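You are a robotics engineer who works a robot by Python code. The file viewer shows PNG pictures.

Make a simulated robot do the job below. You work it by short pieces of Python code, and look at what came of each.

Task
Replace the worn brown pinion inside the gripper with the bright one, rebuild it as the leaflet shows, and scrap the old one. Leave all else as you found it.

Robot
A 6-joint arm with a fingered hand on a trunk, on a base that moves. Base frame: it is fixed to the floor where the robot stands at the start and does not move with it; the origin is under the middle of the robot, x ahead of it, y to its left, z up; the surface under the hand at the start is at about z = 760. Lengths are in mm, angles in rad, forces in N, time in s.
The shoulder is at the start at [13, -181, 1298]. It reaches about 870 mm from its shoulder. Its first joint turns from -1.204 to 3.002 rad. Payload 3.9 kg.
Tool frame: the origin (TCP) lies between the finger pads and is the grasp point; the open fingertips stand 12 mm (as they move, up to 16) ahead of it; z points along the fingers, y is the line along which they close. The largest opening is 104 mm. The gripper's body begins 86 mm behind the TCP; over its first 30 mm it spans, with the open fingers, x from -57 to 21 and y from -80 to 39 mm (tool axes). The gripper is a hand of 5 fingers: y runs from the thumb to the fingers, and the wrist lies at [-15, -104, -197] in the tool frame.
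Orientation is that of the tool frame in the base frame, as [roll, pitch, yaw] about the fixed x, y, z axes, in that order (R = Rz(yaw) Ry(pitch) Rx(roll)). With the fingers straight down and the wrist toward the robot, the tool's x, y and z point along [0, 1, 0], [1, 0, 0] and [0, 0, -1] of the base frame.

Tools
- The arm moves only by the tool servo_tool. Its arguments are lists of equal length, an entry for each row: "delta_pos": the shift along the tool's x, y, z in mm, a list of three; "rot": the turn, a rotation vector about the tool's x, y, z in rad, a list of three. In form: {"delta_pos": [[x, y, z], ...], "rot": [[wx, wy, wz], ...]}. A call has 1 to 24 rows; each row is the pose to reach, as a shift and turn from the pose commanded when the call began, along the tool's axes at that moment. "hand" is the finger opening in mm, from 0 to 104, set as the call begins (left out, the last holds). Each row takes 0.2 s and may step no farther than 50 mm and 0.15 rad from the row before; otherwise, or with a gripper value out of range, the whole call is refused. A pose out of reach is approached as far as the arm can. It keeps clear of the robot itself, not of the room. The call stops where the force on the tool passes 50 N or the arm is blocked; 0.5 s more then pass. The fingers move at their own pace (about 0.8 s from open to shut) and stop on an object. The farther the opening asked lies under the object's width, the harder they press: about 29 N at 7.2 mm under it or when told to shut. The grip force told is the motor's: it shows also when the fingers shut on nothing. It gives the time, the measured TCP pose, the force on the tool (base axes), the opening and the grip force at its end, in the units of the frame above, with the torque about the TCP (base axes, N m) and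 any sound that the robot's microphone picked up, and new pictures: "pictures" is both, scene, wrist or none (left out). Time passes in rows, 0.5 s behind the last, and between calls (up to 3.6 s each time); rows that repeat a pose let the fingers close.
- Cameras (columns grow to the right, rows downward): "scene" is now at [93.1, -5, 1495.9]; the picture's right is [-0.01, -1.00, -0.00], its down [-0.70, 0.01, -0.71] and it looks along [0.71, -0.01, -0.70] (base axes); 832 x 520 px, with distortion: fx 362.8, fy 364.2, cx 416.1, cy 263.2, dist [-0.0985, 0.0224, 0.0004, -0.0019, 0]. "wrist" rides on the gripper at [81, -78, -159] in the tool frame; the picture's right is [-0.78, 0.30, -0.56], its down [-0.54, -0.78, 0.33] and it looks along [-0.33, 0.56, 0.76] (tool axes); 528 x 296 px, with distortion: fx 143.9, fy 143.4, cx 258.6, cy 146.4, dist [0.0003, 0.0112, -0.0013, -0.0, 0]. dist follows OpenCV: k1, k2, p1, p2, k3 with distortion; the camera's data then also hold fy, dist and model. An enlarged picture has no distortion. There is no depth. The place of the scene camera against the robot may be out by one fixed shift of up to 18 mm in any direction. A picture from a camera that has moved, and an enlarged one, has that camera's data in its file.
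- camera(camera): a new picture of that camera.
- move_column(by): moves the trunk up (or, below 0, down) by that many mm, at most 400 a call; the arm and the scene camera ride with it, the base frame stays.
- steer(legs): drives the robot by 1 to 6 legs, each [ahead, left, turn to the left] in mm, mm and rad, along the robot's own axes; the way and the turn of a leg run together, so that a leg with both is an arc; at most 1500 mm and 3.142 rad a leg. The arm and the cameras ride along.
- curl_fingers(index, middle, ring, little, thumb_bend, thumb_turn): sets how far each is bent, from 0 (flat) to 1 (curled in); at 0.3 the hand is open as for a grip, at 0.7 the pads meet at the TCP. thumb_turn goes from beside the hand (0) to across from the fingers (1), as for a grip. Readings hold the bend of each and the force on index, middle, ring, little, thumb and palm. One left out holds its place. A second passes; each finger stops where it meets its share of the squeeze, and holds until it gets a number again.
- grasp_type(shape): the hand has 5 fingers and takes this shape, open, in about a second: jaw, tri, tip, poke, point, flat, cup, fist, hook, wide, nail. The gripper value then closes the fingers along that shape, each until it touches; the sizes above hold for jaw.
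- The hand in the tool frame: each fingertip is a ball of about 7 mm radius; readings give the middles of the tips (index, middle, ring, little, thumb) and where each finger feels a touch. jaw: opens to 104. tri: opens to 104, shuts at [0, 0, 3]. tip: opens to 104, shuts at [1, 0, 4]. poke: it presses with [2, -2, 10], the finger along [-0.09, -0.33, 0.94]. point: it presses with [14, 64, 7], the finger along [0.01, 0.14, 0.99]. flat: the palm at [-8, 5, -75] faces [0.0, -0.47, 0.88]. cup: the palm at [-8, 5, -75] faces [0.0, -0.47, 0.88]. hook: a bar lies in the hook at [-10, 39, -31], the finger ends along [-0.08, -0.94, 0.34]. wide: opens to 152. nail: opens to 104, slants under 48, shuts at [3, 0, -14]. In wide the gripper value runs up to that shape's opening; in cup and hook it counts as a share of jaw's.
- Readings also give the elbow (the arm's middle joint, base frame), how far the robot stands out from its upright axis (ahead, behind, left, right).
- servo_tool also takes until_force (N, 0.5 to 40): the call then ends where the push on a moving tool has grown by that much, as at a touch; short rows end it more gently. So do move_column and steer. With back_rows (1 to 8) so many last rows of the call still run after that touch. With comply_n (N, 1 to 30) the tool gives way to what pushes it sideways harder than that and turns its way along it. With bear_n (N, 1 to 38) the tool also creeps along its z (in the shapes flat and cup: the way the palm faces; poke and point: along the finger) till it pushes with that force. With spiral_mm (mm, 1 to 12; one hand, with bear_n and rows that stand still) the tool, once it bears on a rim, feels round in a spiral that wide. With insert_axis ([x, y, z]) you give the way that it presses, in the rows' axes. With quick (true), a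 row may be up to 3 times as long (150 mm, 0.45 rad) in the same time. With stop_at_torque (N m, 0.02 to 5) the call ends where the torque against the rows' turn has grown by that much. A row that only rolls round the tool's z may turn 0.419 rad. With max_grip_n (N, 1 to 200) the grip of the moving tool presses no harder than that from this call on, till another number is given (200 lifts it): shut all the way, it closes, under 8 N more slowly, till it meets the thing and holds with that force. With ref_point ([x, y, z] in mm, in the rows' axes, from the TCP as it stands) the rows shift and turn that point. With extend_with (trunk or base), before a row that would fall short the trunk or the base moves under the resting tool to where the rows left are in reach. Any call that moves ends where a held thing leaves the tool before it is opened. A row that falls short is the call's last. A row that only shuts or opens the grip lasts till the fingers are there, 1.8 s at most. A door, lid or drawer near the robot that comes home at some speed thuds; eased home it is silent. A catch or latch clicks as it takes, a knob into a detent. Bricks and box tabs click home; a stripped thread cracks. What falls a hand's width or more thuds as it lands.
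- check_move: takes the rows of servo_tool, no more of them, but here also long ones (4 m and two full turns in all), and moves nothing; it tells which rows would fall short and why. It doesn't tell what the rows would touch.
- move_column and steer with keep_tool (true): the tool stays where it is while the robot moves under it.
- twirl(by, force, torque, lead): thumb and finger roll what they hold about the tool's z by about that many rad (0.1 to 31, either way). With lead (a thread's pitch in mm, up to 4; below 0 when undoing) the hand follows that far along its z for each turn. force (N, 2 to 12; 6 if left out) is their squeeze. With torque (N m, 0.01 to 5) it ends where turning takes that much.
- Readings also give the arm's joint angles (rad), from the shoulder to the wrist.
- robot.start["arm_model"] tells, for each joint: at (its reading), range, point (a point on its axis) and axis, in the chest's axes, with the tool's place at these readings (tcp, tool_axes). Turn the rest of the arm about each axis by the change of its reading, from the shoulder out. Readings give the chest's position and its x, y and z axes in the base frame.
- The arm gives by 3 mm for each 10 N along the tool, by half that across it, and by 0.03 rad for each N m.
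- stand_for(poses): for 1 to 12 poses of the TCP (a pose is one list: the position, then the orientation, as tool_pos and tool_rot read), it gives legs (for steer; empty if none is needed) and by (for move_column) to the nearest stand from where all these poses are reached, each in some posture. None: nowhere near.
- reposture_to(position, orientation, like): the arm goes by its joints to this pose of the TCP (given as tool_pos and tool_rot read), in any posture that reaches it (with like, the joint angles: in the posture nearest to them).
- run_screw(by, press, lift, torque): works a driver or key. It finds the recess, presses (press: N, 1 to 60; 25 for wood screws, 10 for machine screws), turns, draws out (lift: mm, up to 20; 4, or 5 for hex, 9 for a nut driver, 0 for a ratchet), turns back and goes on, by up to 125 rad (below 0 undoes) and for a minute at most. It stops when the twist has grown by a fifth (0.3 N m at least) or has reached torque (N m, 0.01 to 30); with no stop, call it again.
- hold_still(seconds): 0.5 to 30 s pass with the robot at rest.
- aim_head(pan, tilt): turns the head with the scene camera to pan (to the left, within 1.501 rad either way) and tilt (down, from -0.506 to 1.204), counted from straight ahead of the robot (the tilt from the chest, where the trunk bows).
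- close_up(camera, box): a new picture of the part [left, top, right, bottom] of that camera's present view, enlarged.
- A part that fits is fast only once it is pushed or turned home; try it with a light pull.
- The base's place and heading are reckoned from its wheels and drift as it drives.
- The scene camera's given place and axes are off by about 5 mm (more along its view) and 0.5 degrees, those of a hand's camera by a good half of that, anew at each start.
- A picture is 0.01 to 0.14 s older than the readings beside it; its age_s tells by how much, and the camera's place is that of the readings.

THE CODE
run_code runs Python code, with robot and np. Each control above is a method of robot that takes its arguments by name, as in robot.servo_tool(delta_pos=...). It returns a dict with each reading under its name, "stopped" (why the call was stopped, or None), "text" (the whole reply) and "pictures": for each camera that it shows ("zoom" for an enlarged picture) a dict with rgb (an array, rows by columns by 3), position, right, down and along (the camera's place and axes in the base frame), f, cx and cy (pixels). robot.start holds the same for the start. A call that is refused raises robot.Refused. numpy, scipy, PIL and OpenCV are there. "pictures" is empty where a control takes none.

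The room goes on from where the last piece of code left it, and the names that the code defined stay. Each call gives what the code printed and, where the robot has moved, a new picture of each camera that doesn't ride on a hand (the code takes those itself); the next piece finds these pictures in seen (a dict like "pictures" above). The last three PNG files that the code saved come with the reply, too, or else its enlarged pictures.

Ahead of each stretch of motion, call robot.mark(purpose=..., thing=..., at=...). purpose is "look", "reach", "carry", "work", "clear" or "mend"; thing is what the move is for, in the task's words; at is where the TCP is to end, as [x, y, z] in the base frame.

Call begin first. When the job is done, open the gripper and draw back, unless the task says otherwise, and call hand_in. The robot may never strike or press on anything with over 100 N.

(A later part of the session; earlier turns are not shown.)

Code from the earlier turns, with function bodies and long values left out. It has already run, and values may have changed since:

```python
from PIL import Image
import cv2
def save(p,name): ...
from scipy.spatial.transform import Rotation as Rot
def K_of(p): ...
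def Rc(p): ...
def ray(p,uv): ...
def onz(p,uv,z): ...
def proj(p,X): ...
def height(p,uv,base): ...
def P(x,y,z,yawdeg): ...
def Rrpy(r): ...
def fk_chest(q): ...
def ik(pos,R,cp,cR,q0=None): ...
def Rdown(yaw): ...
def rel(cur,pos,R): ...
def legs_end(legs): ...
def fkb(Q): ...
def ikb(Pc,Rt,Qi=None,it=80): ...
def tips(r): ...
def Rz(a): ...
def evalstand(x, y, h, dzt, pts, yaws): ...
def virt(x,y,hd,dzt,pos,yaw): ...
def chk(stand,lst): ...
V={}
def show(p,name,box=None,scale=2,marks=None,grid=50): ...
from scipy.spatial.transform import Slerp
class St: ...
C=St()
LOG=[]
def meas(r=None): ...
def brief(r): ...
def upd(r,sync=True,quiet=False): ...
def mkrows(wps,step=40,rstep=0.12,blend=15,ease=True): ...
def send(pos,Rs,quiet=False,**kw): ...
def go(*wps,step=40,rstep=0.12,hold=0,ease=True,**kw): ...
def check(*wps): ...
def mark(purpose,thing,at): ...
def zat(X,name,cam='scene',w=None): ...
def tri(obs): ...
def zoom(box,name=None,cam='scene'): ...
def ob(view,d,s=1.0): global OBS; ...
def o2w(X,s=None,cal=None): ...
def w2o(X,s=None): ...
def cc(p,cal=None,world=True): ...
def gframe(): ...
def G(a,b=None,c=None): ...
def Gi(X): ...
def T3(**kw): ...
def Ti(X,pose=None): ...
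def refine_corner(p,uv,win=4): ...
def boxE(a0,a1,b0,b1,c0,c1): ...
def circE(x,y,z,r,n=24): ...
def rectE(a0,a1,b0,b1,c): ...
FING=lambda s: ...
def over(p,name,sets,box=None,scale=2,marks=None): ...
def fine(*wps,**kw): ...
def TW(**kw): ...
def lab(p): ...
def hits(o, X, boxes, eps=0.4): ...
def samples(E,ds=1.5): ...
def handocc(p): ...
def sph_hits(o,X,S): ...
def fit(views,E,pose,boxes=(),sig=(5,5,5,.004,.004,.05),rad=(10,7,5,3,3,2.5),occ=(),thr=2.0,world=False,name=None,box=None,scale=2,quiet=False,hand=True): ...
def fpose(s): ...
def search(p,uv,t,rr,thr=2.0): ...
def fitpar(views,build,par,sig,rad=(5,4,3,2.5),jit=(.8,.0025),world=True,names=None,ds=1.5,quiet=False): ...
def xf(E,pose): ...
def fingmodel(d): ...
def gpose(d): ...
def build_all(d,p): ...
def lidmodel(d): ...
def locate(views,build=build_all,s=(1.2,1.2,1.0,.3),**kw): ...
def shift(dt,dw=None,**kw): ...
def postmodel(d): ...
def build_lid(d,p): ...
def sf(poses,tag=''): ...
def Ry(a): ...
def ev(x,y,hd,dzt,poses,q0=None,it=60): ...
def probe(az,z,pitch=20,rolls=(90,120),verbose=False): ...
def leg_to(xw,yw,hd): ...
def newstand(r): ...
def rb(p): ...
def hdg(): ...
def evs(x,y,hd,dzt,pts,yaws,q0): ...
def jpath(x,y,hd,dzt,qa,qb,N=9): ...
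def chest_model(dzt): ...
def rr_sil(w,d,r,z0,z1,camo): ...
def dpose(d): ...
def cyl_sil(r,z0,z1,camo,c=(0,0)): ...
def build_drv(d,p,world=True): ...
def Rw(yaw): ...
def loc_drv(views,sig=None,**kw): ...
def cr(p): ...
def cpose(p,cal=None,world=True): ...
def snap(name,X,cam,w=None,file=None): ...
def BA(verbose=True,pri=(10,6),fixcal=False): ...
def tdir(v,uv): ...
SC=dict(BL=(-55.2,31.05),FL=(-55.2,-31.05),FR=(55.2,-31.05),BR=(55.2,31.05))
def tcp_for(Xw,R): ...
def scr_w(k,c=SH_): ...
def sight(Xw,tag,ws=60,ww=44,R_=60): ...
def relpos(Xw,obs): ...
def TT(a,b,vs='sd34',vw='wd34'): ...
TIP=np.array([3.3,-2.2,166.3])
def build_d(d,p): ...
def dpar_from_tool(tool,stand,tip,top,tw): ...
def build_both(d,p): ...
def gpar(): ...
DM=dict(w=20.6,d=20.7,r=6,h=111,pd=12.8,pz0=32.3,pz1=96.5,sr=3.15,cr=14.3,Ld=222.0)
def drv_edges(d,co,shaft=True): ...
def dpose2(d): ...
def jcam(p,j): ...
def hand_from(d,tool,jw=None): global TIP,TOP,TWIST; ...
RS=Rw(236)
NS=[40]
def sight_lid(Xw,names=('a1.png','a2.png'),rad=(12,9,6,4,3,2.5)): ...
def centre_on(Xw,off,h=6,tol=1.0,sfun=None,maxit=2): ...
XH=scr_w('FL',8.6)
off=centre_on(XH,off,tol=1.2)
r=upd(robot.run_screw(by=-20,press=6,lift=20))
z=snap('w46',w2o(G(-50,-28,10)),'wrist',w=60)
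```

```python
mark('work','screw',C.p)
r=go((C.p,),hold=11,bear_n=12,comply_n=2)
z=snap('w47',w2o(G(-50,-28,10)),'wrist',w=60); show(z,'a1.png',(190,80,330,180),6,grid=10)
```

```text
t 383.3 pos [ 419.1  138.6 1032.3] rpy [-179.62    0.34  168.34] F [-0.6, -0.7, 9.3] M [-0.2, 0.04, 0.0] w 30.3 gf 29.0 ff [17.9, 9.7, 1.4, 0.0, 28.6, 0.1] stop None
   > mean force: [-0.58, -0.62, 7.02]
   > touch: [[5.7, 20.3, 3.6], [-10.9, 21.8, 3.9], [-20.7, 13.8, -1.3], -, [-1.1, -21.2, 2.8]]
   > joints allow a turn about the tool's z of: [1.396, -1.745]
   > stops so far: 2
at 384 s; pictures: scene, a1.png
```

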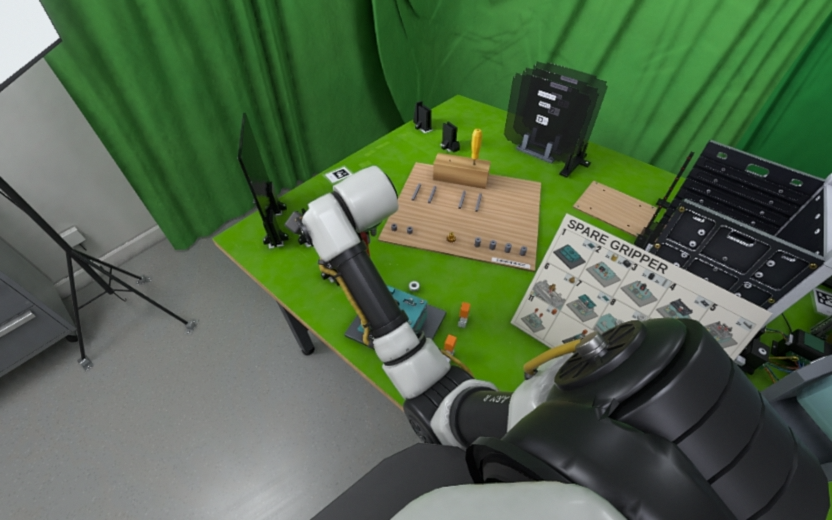

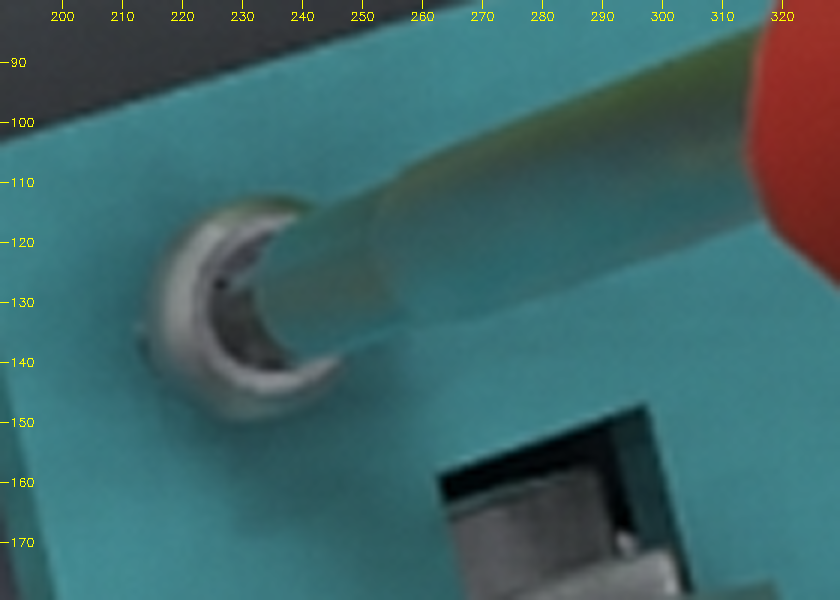

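```python
import inspect
Xw=scr_w('FL'); X=w2o(Xw)
r=robot.camera(camera='scene'); save(r['pictures']['scene'],'s.png')
w=snap('wq',X+[0,0,5],'wrist',w=44); s=snap('sq',X,'scene',w=100)
save(w,'a1.png'); save(s,'a2.png')
print(SC, X, C.p+C.R@TIP)
```

```text
{'BL': (-55.2, 31.05), 'FL': (-55.2, -31.05), 'FR': (55.2, -31.05), 'BR': (55.2, 31.05)} [421.88 132.45 856.93] [422.07 134.36 856.46]
at 390 s; pictures: s.png, a1.png, a2.png
```

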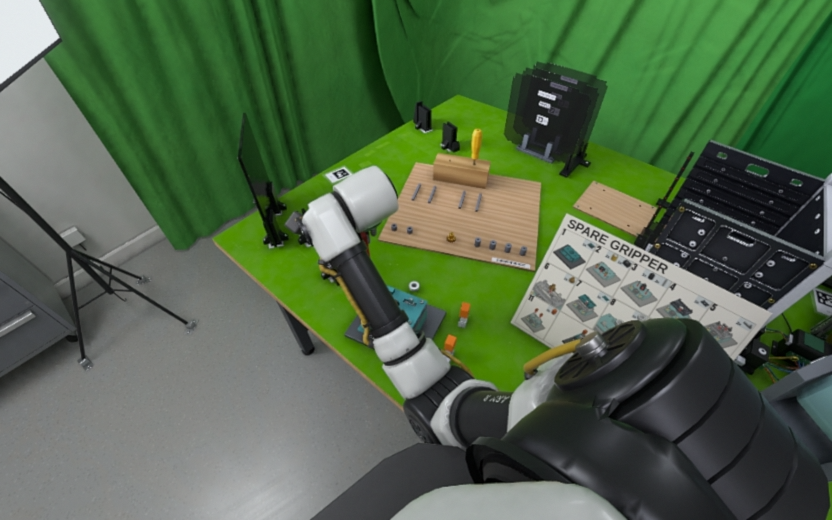

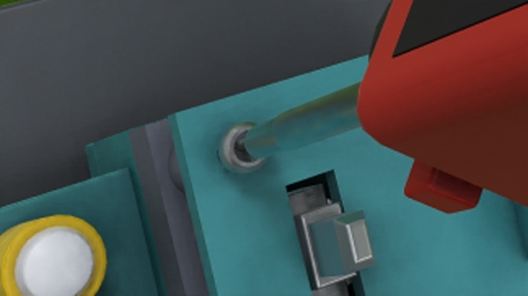

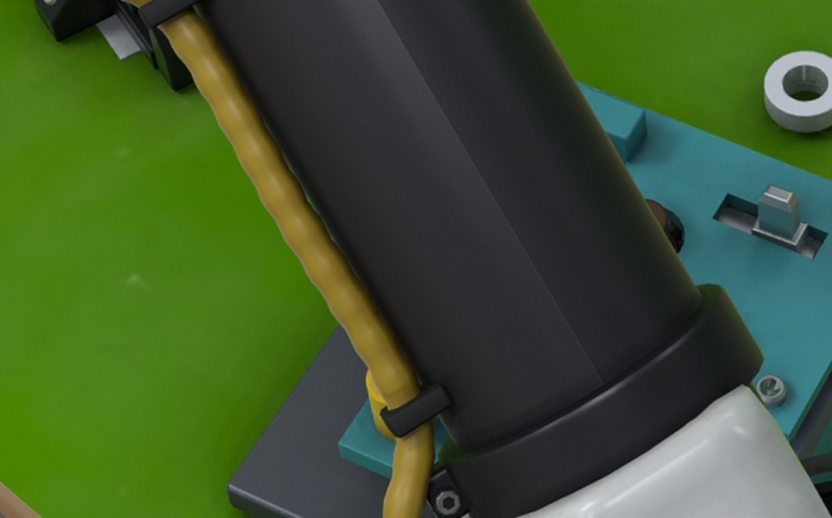

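```python
mark('carry','front-left lid screw',C.p+[0,0,14])
r=go((C.p+[0,0,14],),step=1.5,ease=False)
upd(r,quiet=True)
w=snap('wq',C.p+C.R@TIP,'wrist',w=44); save(w,'a1.png'); print(C.p+C.R@TIP, r.get('sound'))
```

```text
t 392.8 pos [ 419.   137.2 1038.7] rpy [-179.45    0.4   168.39] F [-0.7, -0.7, -4.5] M [-0.01, 0.0, 0.02] w 30.2 gf 28.6 ff [17.7, 9.6, 1.2, 0.0, 26.9, 0.0] stop None
   > touch: [[5.7, 21.4, 3.7], [-10.7, 22.1, 4.6], [-21.1, 13.7, -0.4], -, [-1.8, -21.1, 3.3]]
   > joints allow a turn about the tool's z of: [1.396, -1.745]
   > stops so far: 2
[422.04 132.41 862.88] None
at 393 s; pictures: scene, a1.png
```

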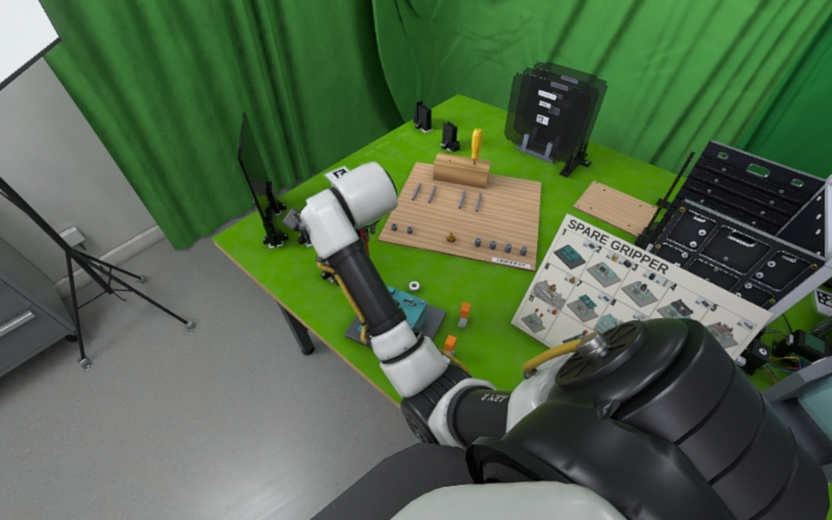

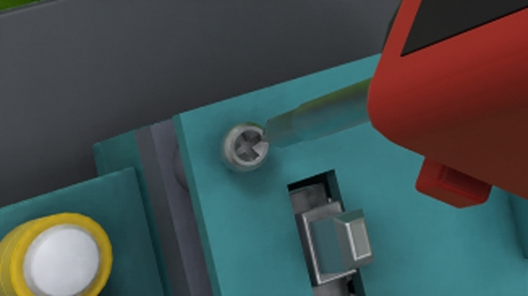

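```python
zoom([500,210,780,385],'a1.png'); zoom([370,150,560,275],'a2.png')
print([ (i,l.get('text','')[:0]) for i,l in enumerate(LOG[-3:])])
for l in LOG[-30:]:
    t=l.get('text','')
    if 'screw' in t or 'recess' in t: print(t,'\n-----')
```

```text
[(0, ''), (1, ''), (2, '')]
time_s: 380.7
tool_pos: [419.0, 139.2, 1035.8]
tool_rot: [-3.128, 0.007, 2.94]
force: [-1.8, -1.0, -4.0]
moment: [-0.11, 0.05, 0.01]
grip_width: 29.8
grasp_force: 29.1
shape: jaw
bend: [0.56, 0.55, 0.65, 0.62, 0.58, 1.0]
finger forces: [17.3, 9.2, 1.4, 0.0, 26.9, 0.0]
fingertips: [[6.0, 25.5, 3.9], [-10.6, 26.8, 5.0], [-27.0, 15.4, 0.3], [-42.6, 19.2, -12.7], [-0.6, -25.2, 2.8]]
touch: [[6.4, 21.0, 3.3], [-10.8, 21.8, 5.1], [-21.3, 14.5, -0.1], -, [-1.4, -21.1, 2.2]]
joint angles: [0.377, 0.014, 0.0, 1.904, -0.173, -1.672, 0.232]
elbow: [374.8, -211.9, 1051.2]
trunk travel left (down, up): [-452.0, 5.0]
robot x, y, heading: [207.9, -389.6, 1.67]
stands out: [563.0, 316.0, 292.0, 333.0]
chest position: [211.9, -419.0, 1349.3]
chest axes: [[-0.1032, 0.9947, -0.0013], [-0.9947, -0.1032, 0.0022], [0.0021, 0.0016, 1.0]]
head pan, tilt: [-0.679, 0.85]
stops so far: 2
turned: 0.0
stopped: the bit has found no recess 
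-----
at 393 s; pictures: a1.png, a2.png
```

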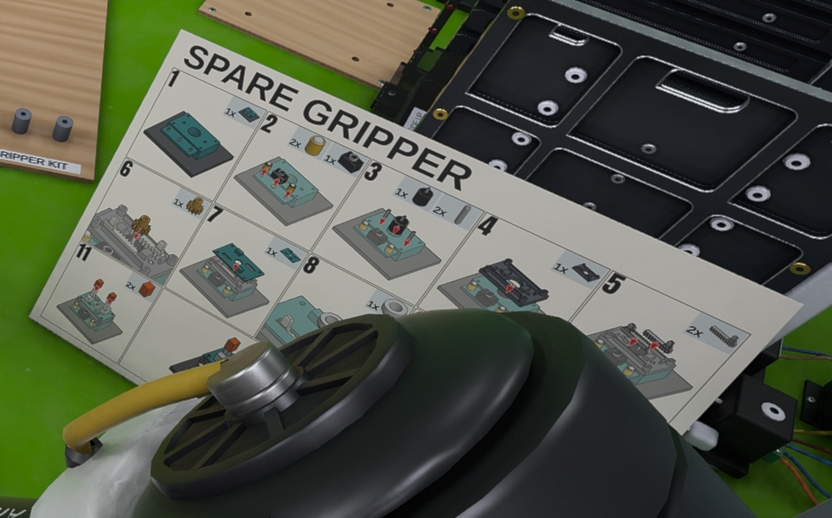

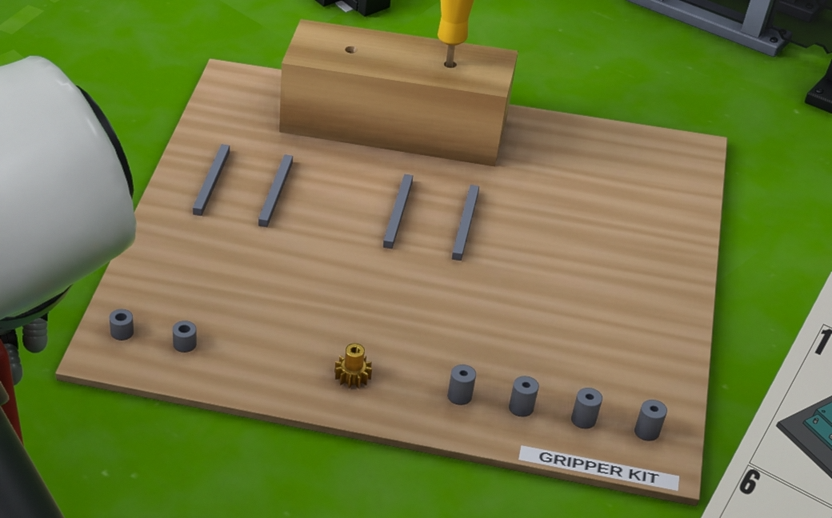

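```python
print(DM); print(list(V.keys())[-30:]); print(NS)
ks=[k for k in V if k.startswith('sA')]
ims=[]
for k in ks[-4:]:
    v=V[k]; p,R=v['tool']; tip=p+R@TIP
    q=v
    u=proj(q,tip); h=45
    show(v,'tmp_.jpg',(u[0]-h,u[1]-h,u[0]+h,u[1]+h),scale=4.5,grid=0); ims.append(cv2.resize(np.array(Image.open('tmp_.jpg')),(400,400)))
Image.fromarray(np.hstack(ims)).save('a1.png')
w=V['wq']; im=w['rgb'][80:210,190:340].astype(float); im=(im-im.min())/(im.max()-im.min())*255
Image.fromarray(cv2.resize(im.astype(np.uint8),None,fx=6,fy=6,interpolation=cv2.INTER_CUBIC)).save('a2.png')
```

```text
{'w': np.float64(20.418649561512833), 'd': np.float64(20.846954691507207), 'r': 6, 'h': 111, 'pd': np.float64(12.860570827262816), 'pz0': 32.3, 'pz1': np.float64(96.85816545003362), 'sr': 3.15, 'cr': 14.3, 'Ld': 225.5}
['wA42', 'sB42', 'wB42', 'sA43', 'wA43', 'sB43', 'wB43', 'sA44', 'wA44', 'sB44', 'wB44', 's42', 'sA45', 'wA45', 'sB45', 'wB45', 's44', 'sA46', 'wA46', 'sB46', 'wB46', 'sA47', 'wA47', 'sB47', 'wB47', 's45', 'w46', 'w47', 'wq', 'sq']
[47]
at 393 s; pictures: a1.png, a2.png
```

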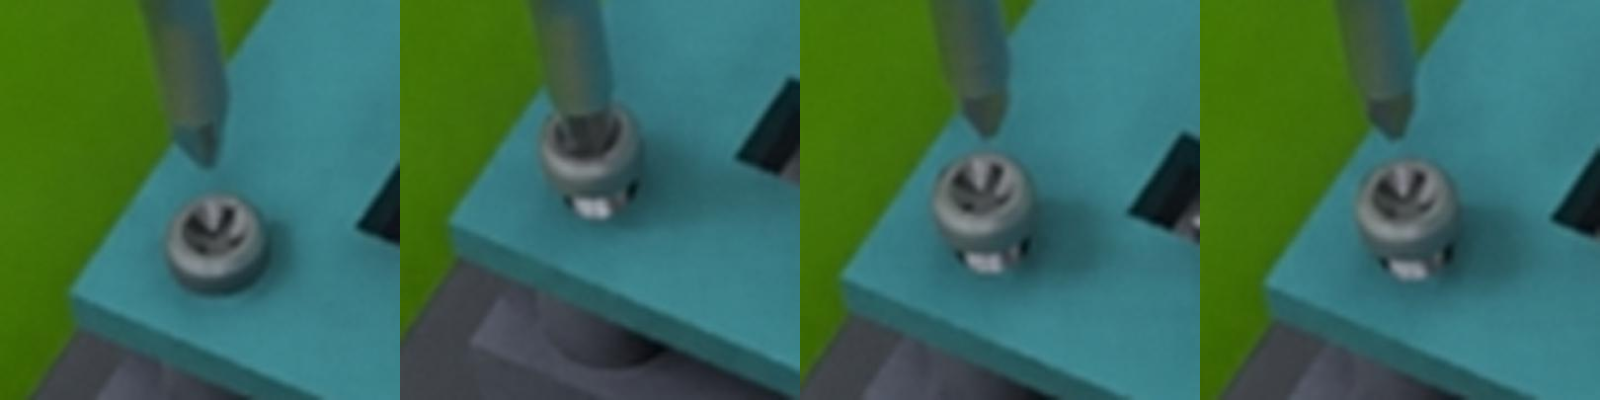

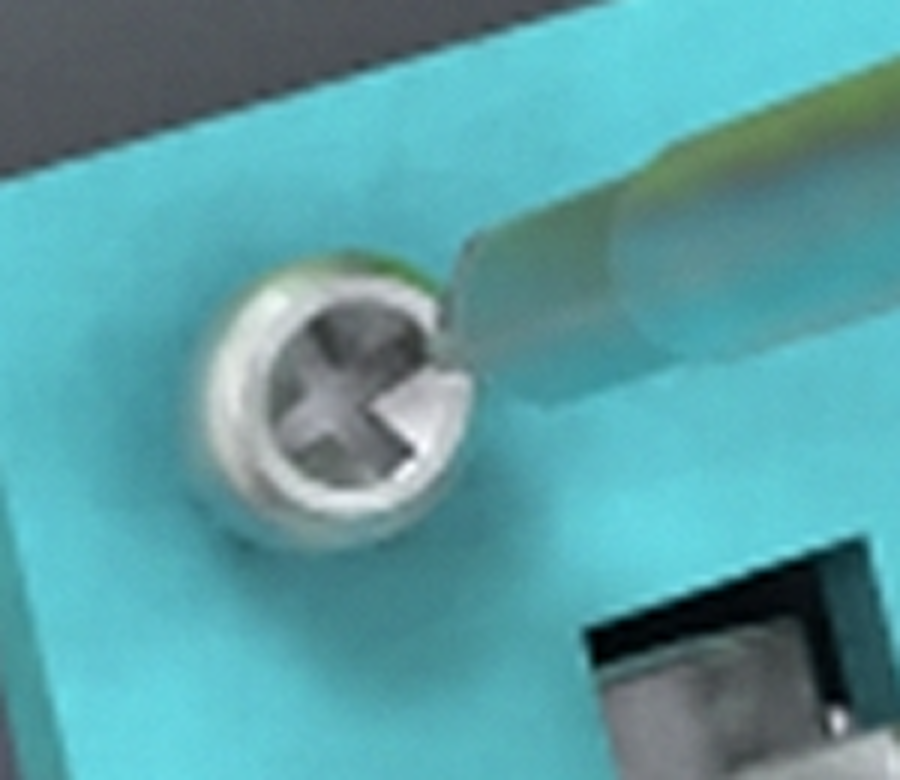

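```python
import time
ims=[]
for k in ['w46','w47','wq']:
    v=V[k]; p,R=v['tool']; tip=p+R@TIP; u=proj(v,tip); f=v['f']; h=f/350*14
    print(k,p,v['f'],u, v['rgb'].shape)
    show(v,'tmp_.jpg',(u[0]-h,u[1]-h,u[0]+h,u[1]+h),scale=500/(2*h),grid=0,marks=[u]); ims.append(cv2.resize(np.array(Image.open('tmp_.jpg')),(500,500)))
Image.fromarray(np.hstack(ims)).save('a1.png')
```

```text
w46 [ 419.   139.2 1035.8] 1264.4 [246.07 127.88] (296, 528, 3)
w47 [ 419.1  138.6 1032.3] 1258.3 [242.45 126.56] (296, 528, 3)
wq [ 419.   137.2 1038.7] 1716.2 [264.15 148.39] (296, 528, 3)
at 393 s; pictures: a1.png
```

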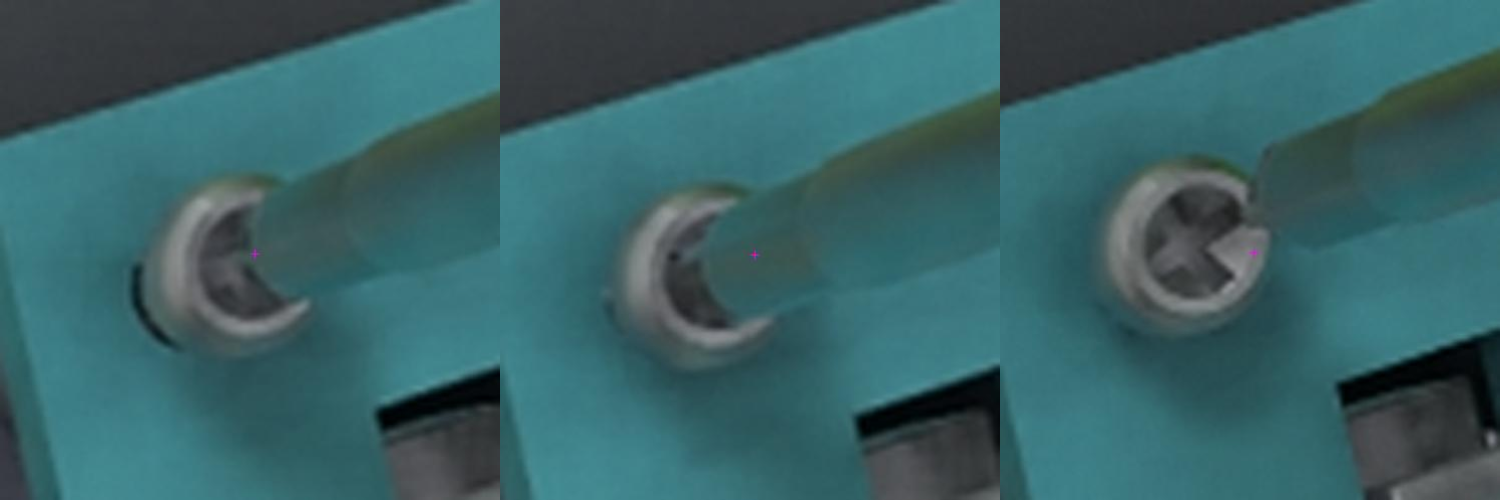

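```python
Xw=scr_w('BL'); tgt=tcp_for(Xw+[0,0,11],RS)
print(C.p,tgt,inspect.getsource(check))
mid=C.p*.75+tgt*.25; mid[2]=C.p[2]+10
Rm=Slerp([0,1],Rot.from_matrix([C.R,RS]))(.25).as_matrix()
mark('reach','back-left lid screw',tgt)
r=go((mid,Rm),(tgt,RS),step=25,rstep=0.14)
off=sight_lid(Xw)
```

```text
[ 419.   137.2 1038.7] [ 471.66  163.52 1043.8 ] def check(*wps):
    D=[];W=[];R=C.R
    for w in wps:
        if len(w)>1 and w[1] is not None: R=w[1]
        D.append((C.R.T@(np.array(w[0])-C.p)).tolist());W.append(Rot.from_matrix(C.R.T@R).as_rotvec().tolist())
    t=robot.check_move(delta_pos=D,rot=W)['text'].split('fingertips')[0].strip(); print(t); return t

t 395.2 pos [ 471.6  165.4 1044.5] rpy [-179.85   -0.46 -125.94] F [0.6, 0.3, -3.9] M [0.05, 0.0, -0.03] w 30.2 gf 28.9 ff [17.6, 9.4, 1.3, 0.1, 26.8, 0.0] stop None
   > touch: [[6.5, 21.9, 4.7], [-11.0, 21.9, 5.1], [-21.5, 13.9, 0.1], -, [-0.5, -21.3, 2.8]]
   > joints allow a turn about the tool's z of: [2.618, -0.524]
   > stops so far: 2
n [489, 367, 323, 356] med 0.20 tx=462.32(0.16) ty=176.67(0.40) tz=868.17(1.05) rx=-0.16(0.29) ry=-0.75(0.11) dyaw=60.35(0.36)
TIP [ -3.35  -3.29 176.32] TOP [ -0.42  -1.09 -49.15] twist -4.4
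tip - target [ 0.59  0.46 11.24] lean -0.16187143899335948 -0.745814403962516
at 395 s; pictures: scene, a1.png
```

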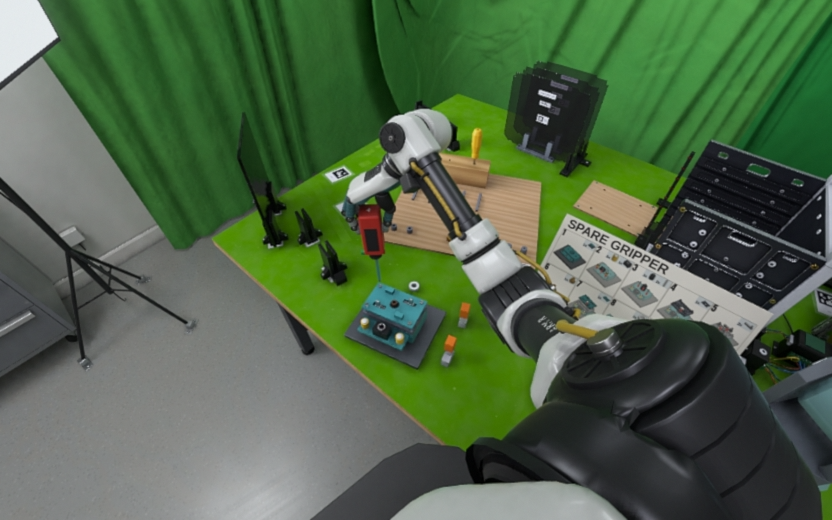

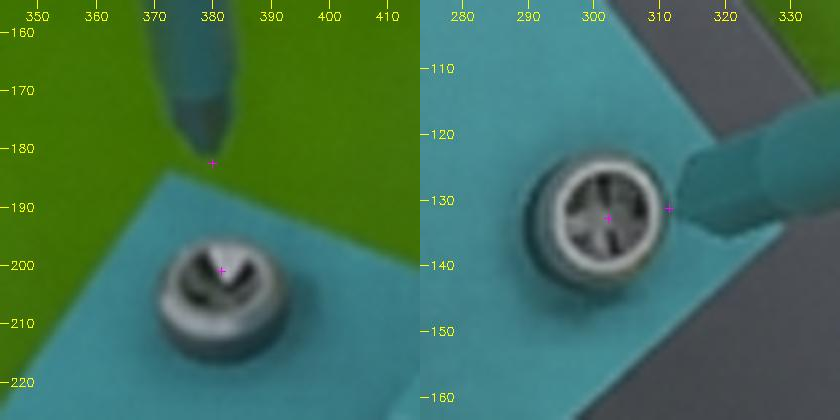

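```python
mark('work','undo back-left lid screw',C.p+[0,0,-10])
p0=C.p.copy()
r=go((C.p+[-.5,-.4,-6],),step=3,ease=False,hold=17,bear_n=14)
print(r['text'])
s=snap('sq',w2o(Xw),'scene',w=60); w=snap('wq',w2o(Xw),'wrist',w=44)
Image.fromarray(np.hstack([cv2.resize(s['rgb'],(832,520)),cv2.resize(w['rgb'],(928,520))])).save('a1.png')
```

```text
t 399.3 pos [ 470.   165.3 1027.6] rpy [ 179.74   -0.06 -126.28] F [-0.5, 0.0, 10.1] M [0.03, 0.03, -0.3] w 30.1 gf 29.2 ff [23.5, 7.7, 0.1, 0.0, 30.9, 0.0] stop None
   > mean force: [-0.16, 0.32, 10.64]
   > touch: [[5.5, 24.7, 4.1], [-10.0, 19.1, 3.2], -, -, [12.5, -16.9, 2.2]]
   > joints allow a turn about the tool's z of: [2.618, -0.698]
   > stops so far: 2
time_s: 399.3
tool_pos: [470.0, 165.3, 1027.6]
tool_rot: [3.137, -0.001, -2.204]
force: [-0.5, 0.0, 10.1]
mean force: [-0.16, 0.32, 10.64]
moment: [0.03, 0.03, -0.3]
grip_width: 30.1
grasp_force: 29.2
shape: jaw
bend: [0.53, 0.58, 0.65, 0.62, 0.58, 0.93]
finger forces: [23.5, 7.7, 0.1, 0.0, 30.9, 0.0]
fingertips: [[4.0, 28.0, 4.3], [-10.7, 23.2, 4.0], [-27.3, 15.1, -1.0], [-42.6, 19.2, -12.7], [14.9, -21.0, 2.2]]
touch: [[5.5, 24.7, 4.1], [-10.0, 19.1, 3.2], -, -, [12.5, -16.9, 2.2]]
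joint angles: [0.513, 0.51, 0.0, 1.611, 0.974, -1.632, -0.668]
elbow: [528.3, -176.0, 1110.2]
joints allow a turn about the tool's z of: [2.618, -0.698]
trunk travel left (down, up): [-452.0, 5.0]
robot x, y, heading: [207.9, -389.6, 1.67]
stands out: [593.0, 316.0, 292.0, 456.0]
chest position: [211.3, -418.4, 1347.2]
chest axes: [[-0.1032, 0.9947, -0.0002], [-0.9947, -0.1032, 0.0024], [0.0024, 0.0004, 1.0]]
head pan, tilt: [-0.679, 0.85]
stops so far: 2
at 401 s; pictures: scene, a1.png
```

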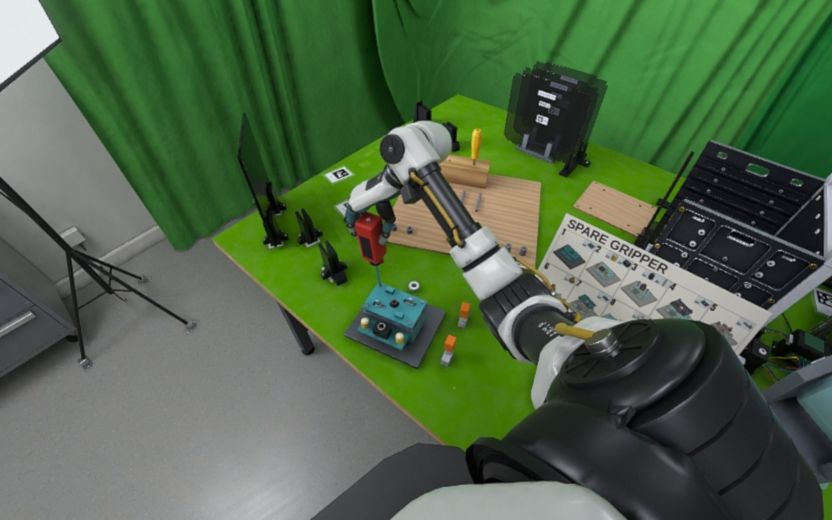

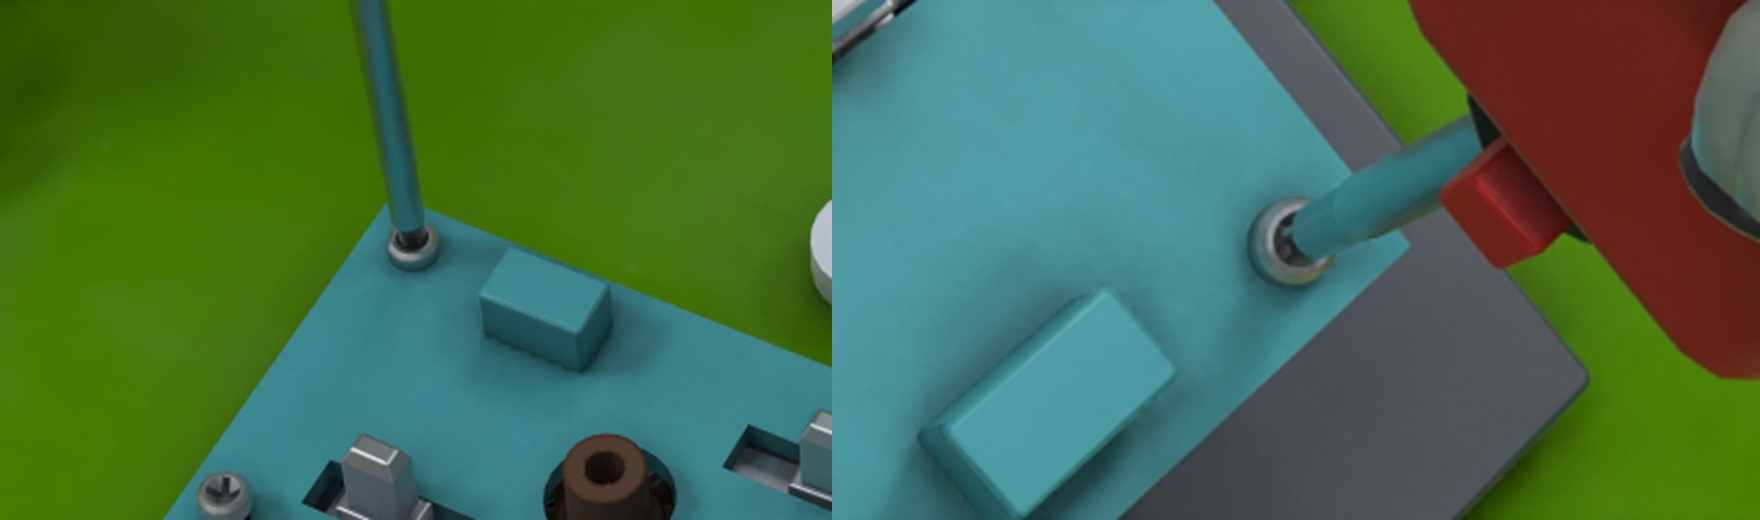

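```python
r=robot.camera(camera='wrist'); print(r['text'][:900]); save(r['pictures']['wrist'],'a2.png')
p,R=meas()
s=snap('sq',p+R@[0,0,30],'scene',w=130); save(s,'a1.png')
w=snap('wq',p+R@[0,0,10],'wrist',w=180); save(w,'a3.png')
```

```text
taken
at 407 s; pictures: a2.png, a1.png, a3.png
```

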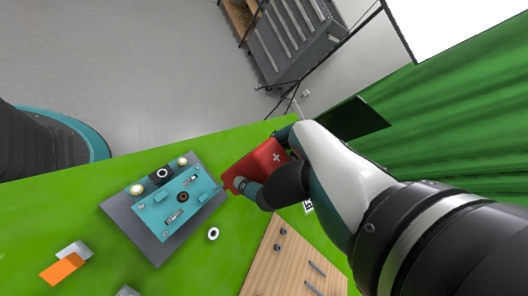

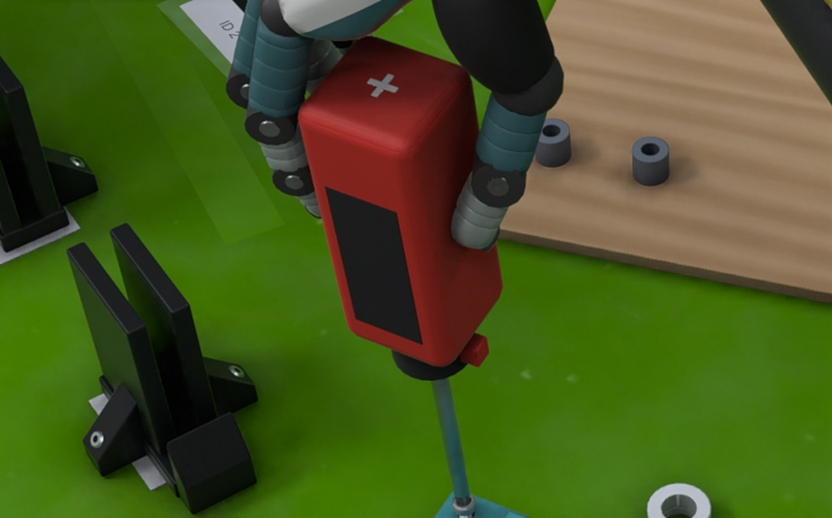

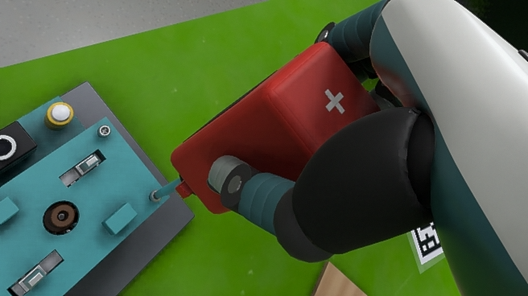

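```python
mark('work','undo back-left lid screw',C.p)
r=robot.servo_tool(delta_pos=[[0,0,0]]*5,rot=[[0,0,-.04],[0,0,-.08],[0,0,-.12],[0,0,-.12],[0,0,-.12]],stop_at_torque=0.2,pictures='none')
upd(r); print(r['fingertips'],r['bend'])
s=snap('sq',w2o(Xw),'scene',w=60); w=snap('wq',w2o(Xw),'wrist',w=44)
Image.fromarray(np.hstack([cv2.resize(s['rgb'],(832,520)),cv2.resize(w['rgb'],(928,520))])).save('a1.png')
```

```text
t 408.4 pos [ 469.1  165.2 1028.8] rpy [ 179.56   -0.11 -118.95] F [-1.4, 0.1, 14.6] M [-0.01, 0.12, -0.03] w 30.6 gf 28.7 ff [20.8, 6.5, 0.1, 0.0, 26.7, 0.0] stop None
   > mean force: [-1.25, -0.2, 14.64]
   > touch: [[5.9, 24.5, 3.5], [-8.5, 16.7, 3.0], -, -, [16.9, -16.8, 1.0]]
   > joints allow a turn about the tool's z of: [2.793, -0.524]
   > stops so far: 2
[[4.0, 27.7, 4.0], [-10.5, 22.1, 3.6], [-26.6, 15.5, 0.3], [-42.6, 19.2, -12.7], [19.0, -20.8, 0.5]] [0.54, 0.59, 0.64, 0.62, 0.57, 0.91]
at 410 s; pictures: scene, a1.png
```

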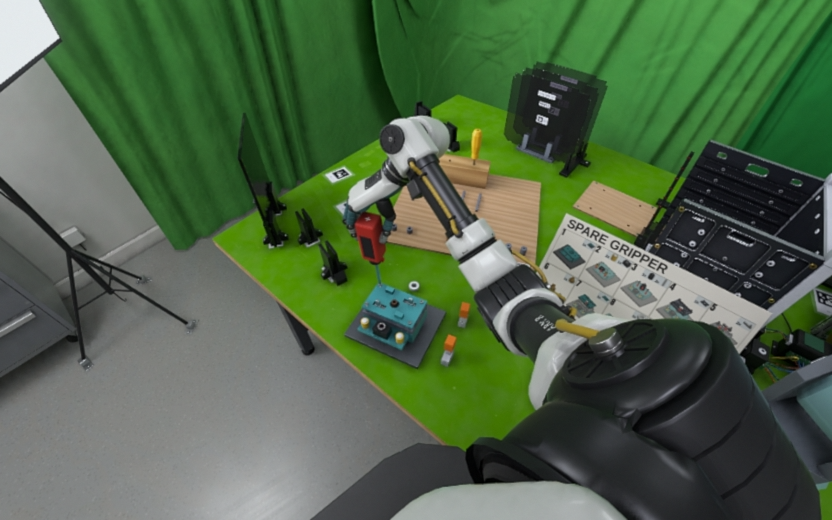

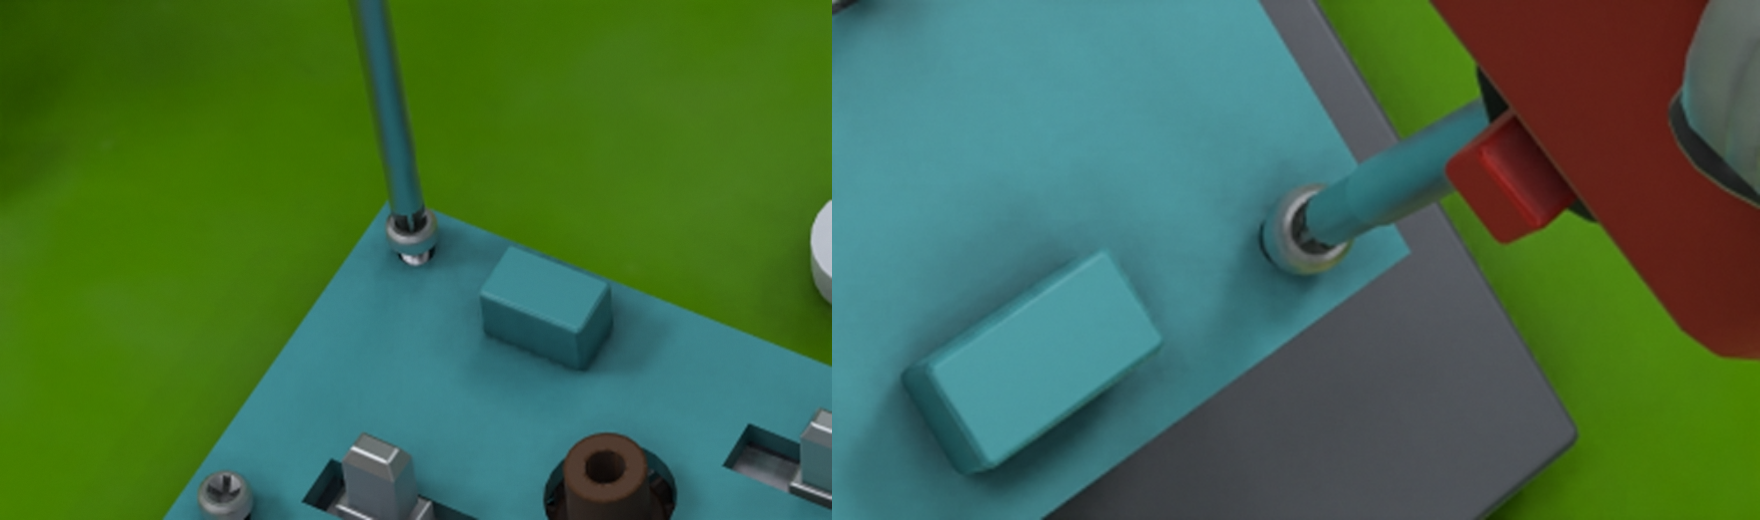

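```python
mark('clear','back-left lid screw',C.p+[0,0,14])
r=go((C.p+[0,0,22],),step=3,ease=False); upd(r,quiet=True); print(r['fingertips'],r['bend'])
s=snap('sq',w2o(Xw),'scene',w=60); w=snap('wq',w2o(Xw),'wrist',w=44)
Image.fromarray(np.hstack([cv2.resize(s['rgb'],(832,520)),cv2.resize(w['rgb'],(928,520))])).save('a1.png')
```

```text
t 412.4 pos [ 470.3  164.8 1040.7] rpy [-179.85   -0.34 -118.95] F [0.4, -0.4, -4.0] M [0.04, -0.03, -0.01] w 30.0 gf 29.0 ff [19.2, 6.0, 0.1, 0.1, 25.3, 0.0] stop None
   > touch: [[5.9, 23.4, 3.7], [-9.2, 17.7, 3.5], -, -, [14.5, -17.0, 1.0]]
   > joints allow a turn about the tool's z of: [2.618, -0.524]
   > stops so far: 2
[[4.2, 28.2, 4.6], [-11.6, 22.1, 4.5], [-26.8, 14.4, -1.6], [-42.6, 19.2, -12.7], [17.1, -20.8, 1.1]] [0.54, 0.59, 0.66, 0.62, 0.58, 0.92]
at 412 s; pictures: scene, a1.png
```

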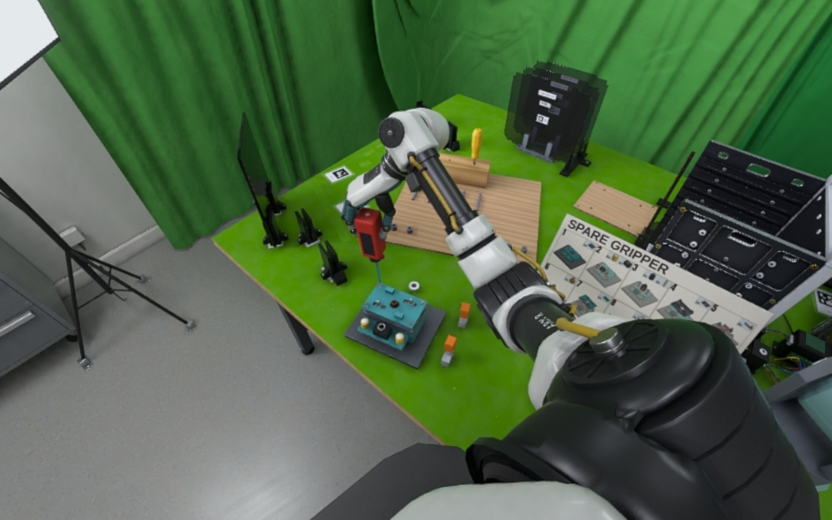

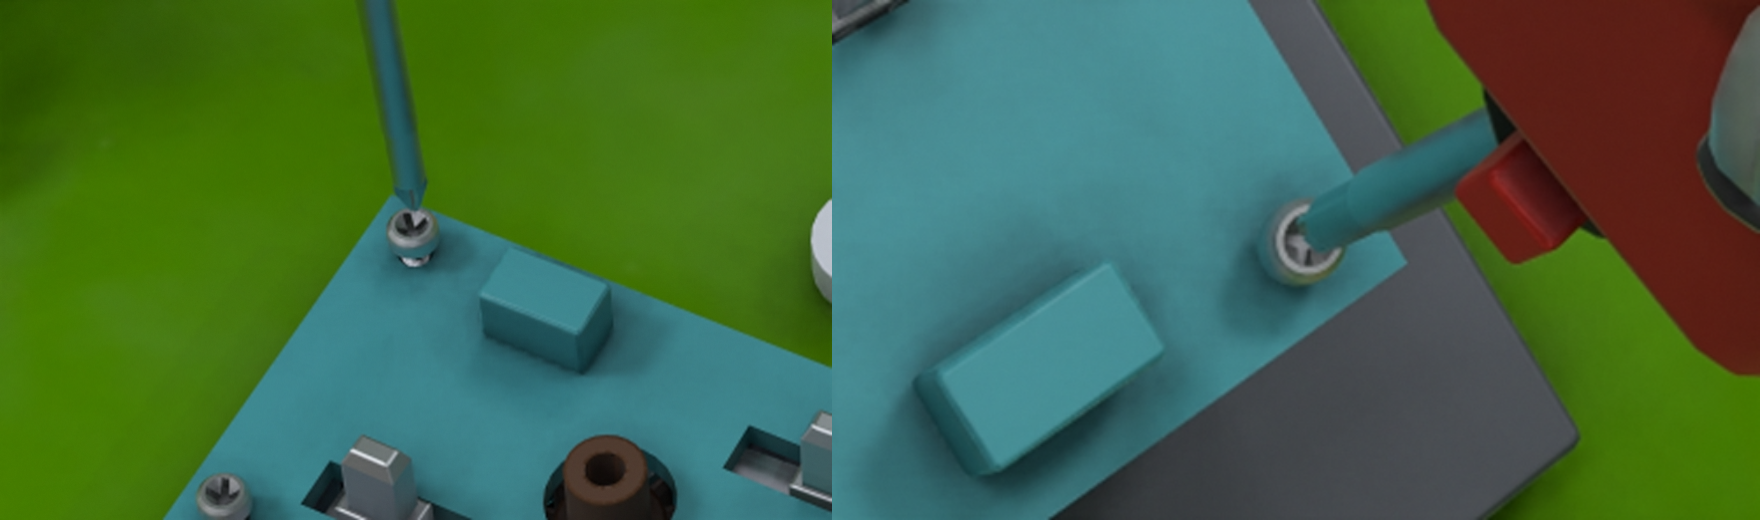

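```python
mark('mend','driver twisted in the grip',C.p)
r=go((C.p+[0,0,3],),hold=3,max_grip_n=12); print(r['fingertips'],r['bend'])
```

```text
t 413.7 pos [ 471.   165.4 1043.5] rpy [-179.85   -0.34 -118.95] F [-0.4, 0.1, -3.6] M [0.02, -0.01, 0.01] w 33.3 gf 13.1 ff [8.0, 3.4, 0.1, 0.1, 11.4, 0.0] stop None
   > mean force: [-0.16, 0.06, -3.22]
   > touch: [[5.4, 23.7, 4.4], [-9.4, 17.7, 4.8], -, -, [12.1, -19.8, 2.0]]
   > joints allow a turn about the tool's z of: [2.618, -0.524]
   > stops so far: 2
[[3.7, 27.0, 3.5], [-11.4, 23.3, 3.6], [-26.8, 15.3, 0.0], [-42.6, 19.2, -12.7], [12.9, -23.4, 2.3]] [0.54, 0.58, 0.64, 0.62, 0.57, 0.94]
at 414 s; pictures: scene
```

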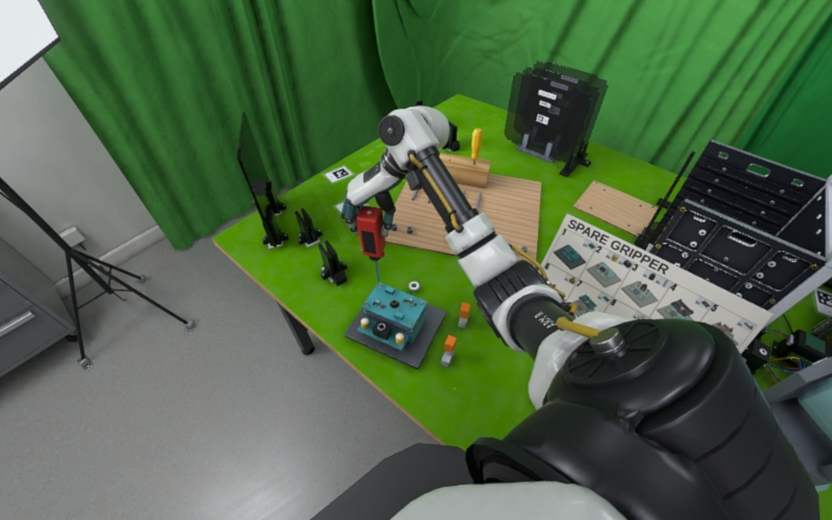

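```python
Xw=scr_w('BR'); RS2=C.R.copy()
tgt=tcp_for(Xw+[0,0,16],RS2); a=C.p+(tgt-C.p)*.08; a[2]=tgt[2]+8; b=C.p+(tgt-C.p)*.9; b[2]=tgt[2]+8
mark('reach','back-right lid screw',tgt)
r=go((a,),(b,),(tgt,),step=18); print(r['fingertips'],r['bend'])
```

```text
t 415.8 pos [ 527.2   68.9 1050.1] rpy [-179.97   -0.23 -118.95] F [0.5, -0.5, -3.4] M [0.04, -0.01, 0.0] w 32.7 gf 11.7 ff [8.0, 3.3, 0.0, 0.0, 11.4, 0.0] stop None
   > touch: [[4.7, 22.1, 4.8], [-9.8, 18.3, 4.5], -, -, [11.0, -18.9, 1.5]]
   > joints allow a turn about the tool's z of: [2.269, -0.698]
   > stops so far: 2
[[4.1, 27.1, 5.2], [-11.4, 23.3, 3.6], [-26.8, 15.3, 0.0], [-42.6, 19.2, -12.7], [12.9, -23.4, 2.3]] [0.54, 0.58, 0.64, 0.62, 0.57, 0.94]
at 416 s; pictures: scene
```

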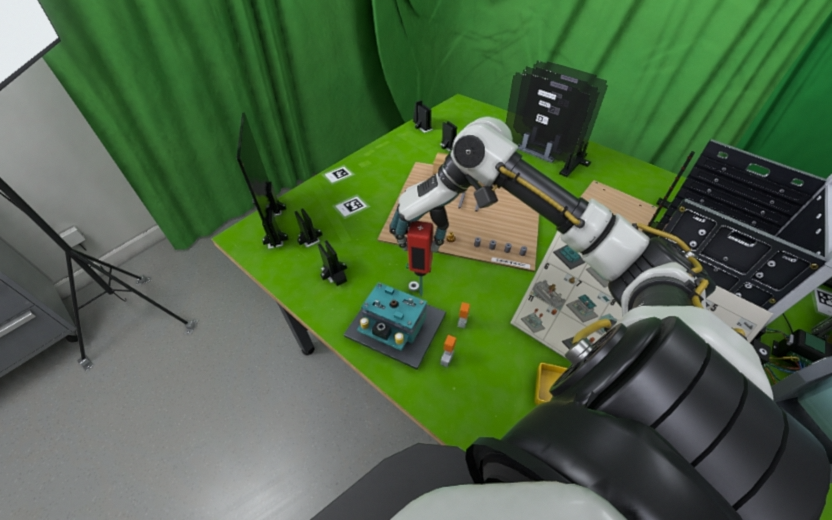

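```python
mark('mend','driver twisted in the grip',C.p)
r=robot.curl_fingers(index=.7,middle=.7,thumb_bend=.7,thumb_turn=1.0); upd(r,sync=False); print(r['fingertips'],r['bend'],r['shape'])
p,R=meas(); s=snap('sq',p+R@[0,0,60],'scene',w=170); save(s,'a1.png')
```

```text
t 416.8 pos [ 527.4   68.8 1050. ] rpy [-179.85   -0.34 -118.95] F [0.3, -0.1, -3.6] M [-0.02, 0.0, 0.01] w 39.8 gf 4.9 ff [0.9, 3.0, 0.5, 0.0, 4.4, 0.0] stop None
   > mean force: [0.0, 0.25, -3.16]
   > touch: [[7.7, 21.7, 5.6], [-12.5, 18.7, 6.1], [-22.1, 15.3, 0.5], -, [4.1, -20.5, 6.1]]
   > stops so far: 2
[[6.3, 28.1, 4.8], [-11.2, 25.3, 6.6], [-28.5, 15.8, -0.3], [-42.6, 19.2, -12.7], [4.6, -25.6, 6.3]] [0.53, 0.55, 0.63, 0.62, 0.67, 0.98] fingers
at 417 s; pictures: scene, a1.png
```

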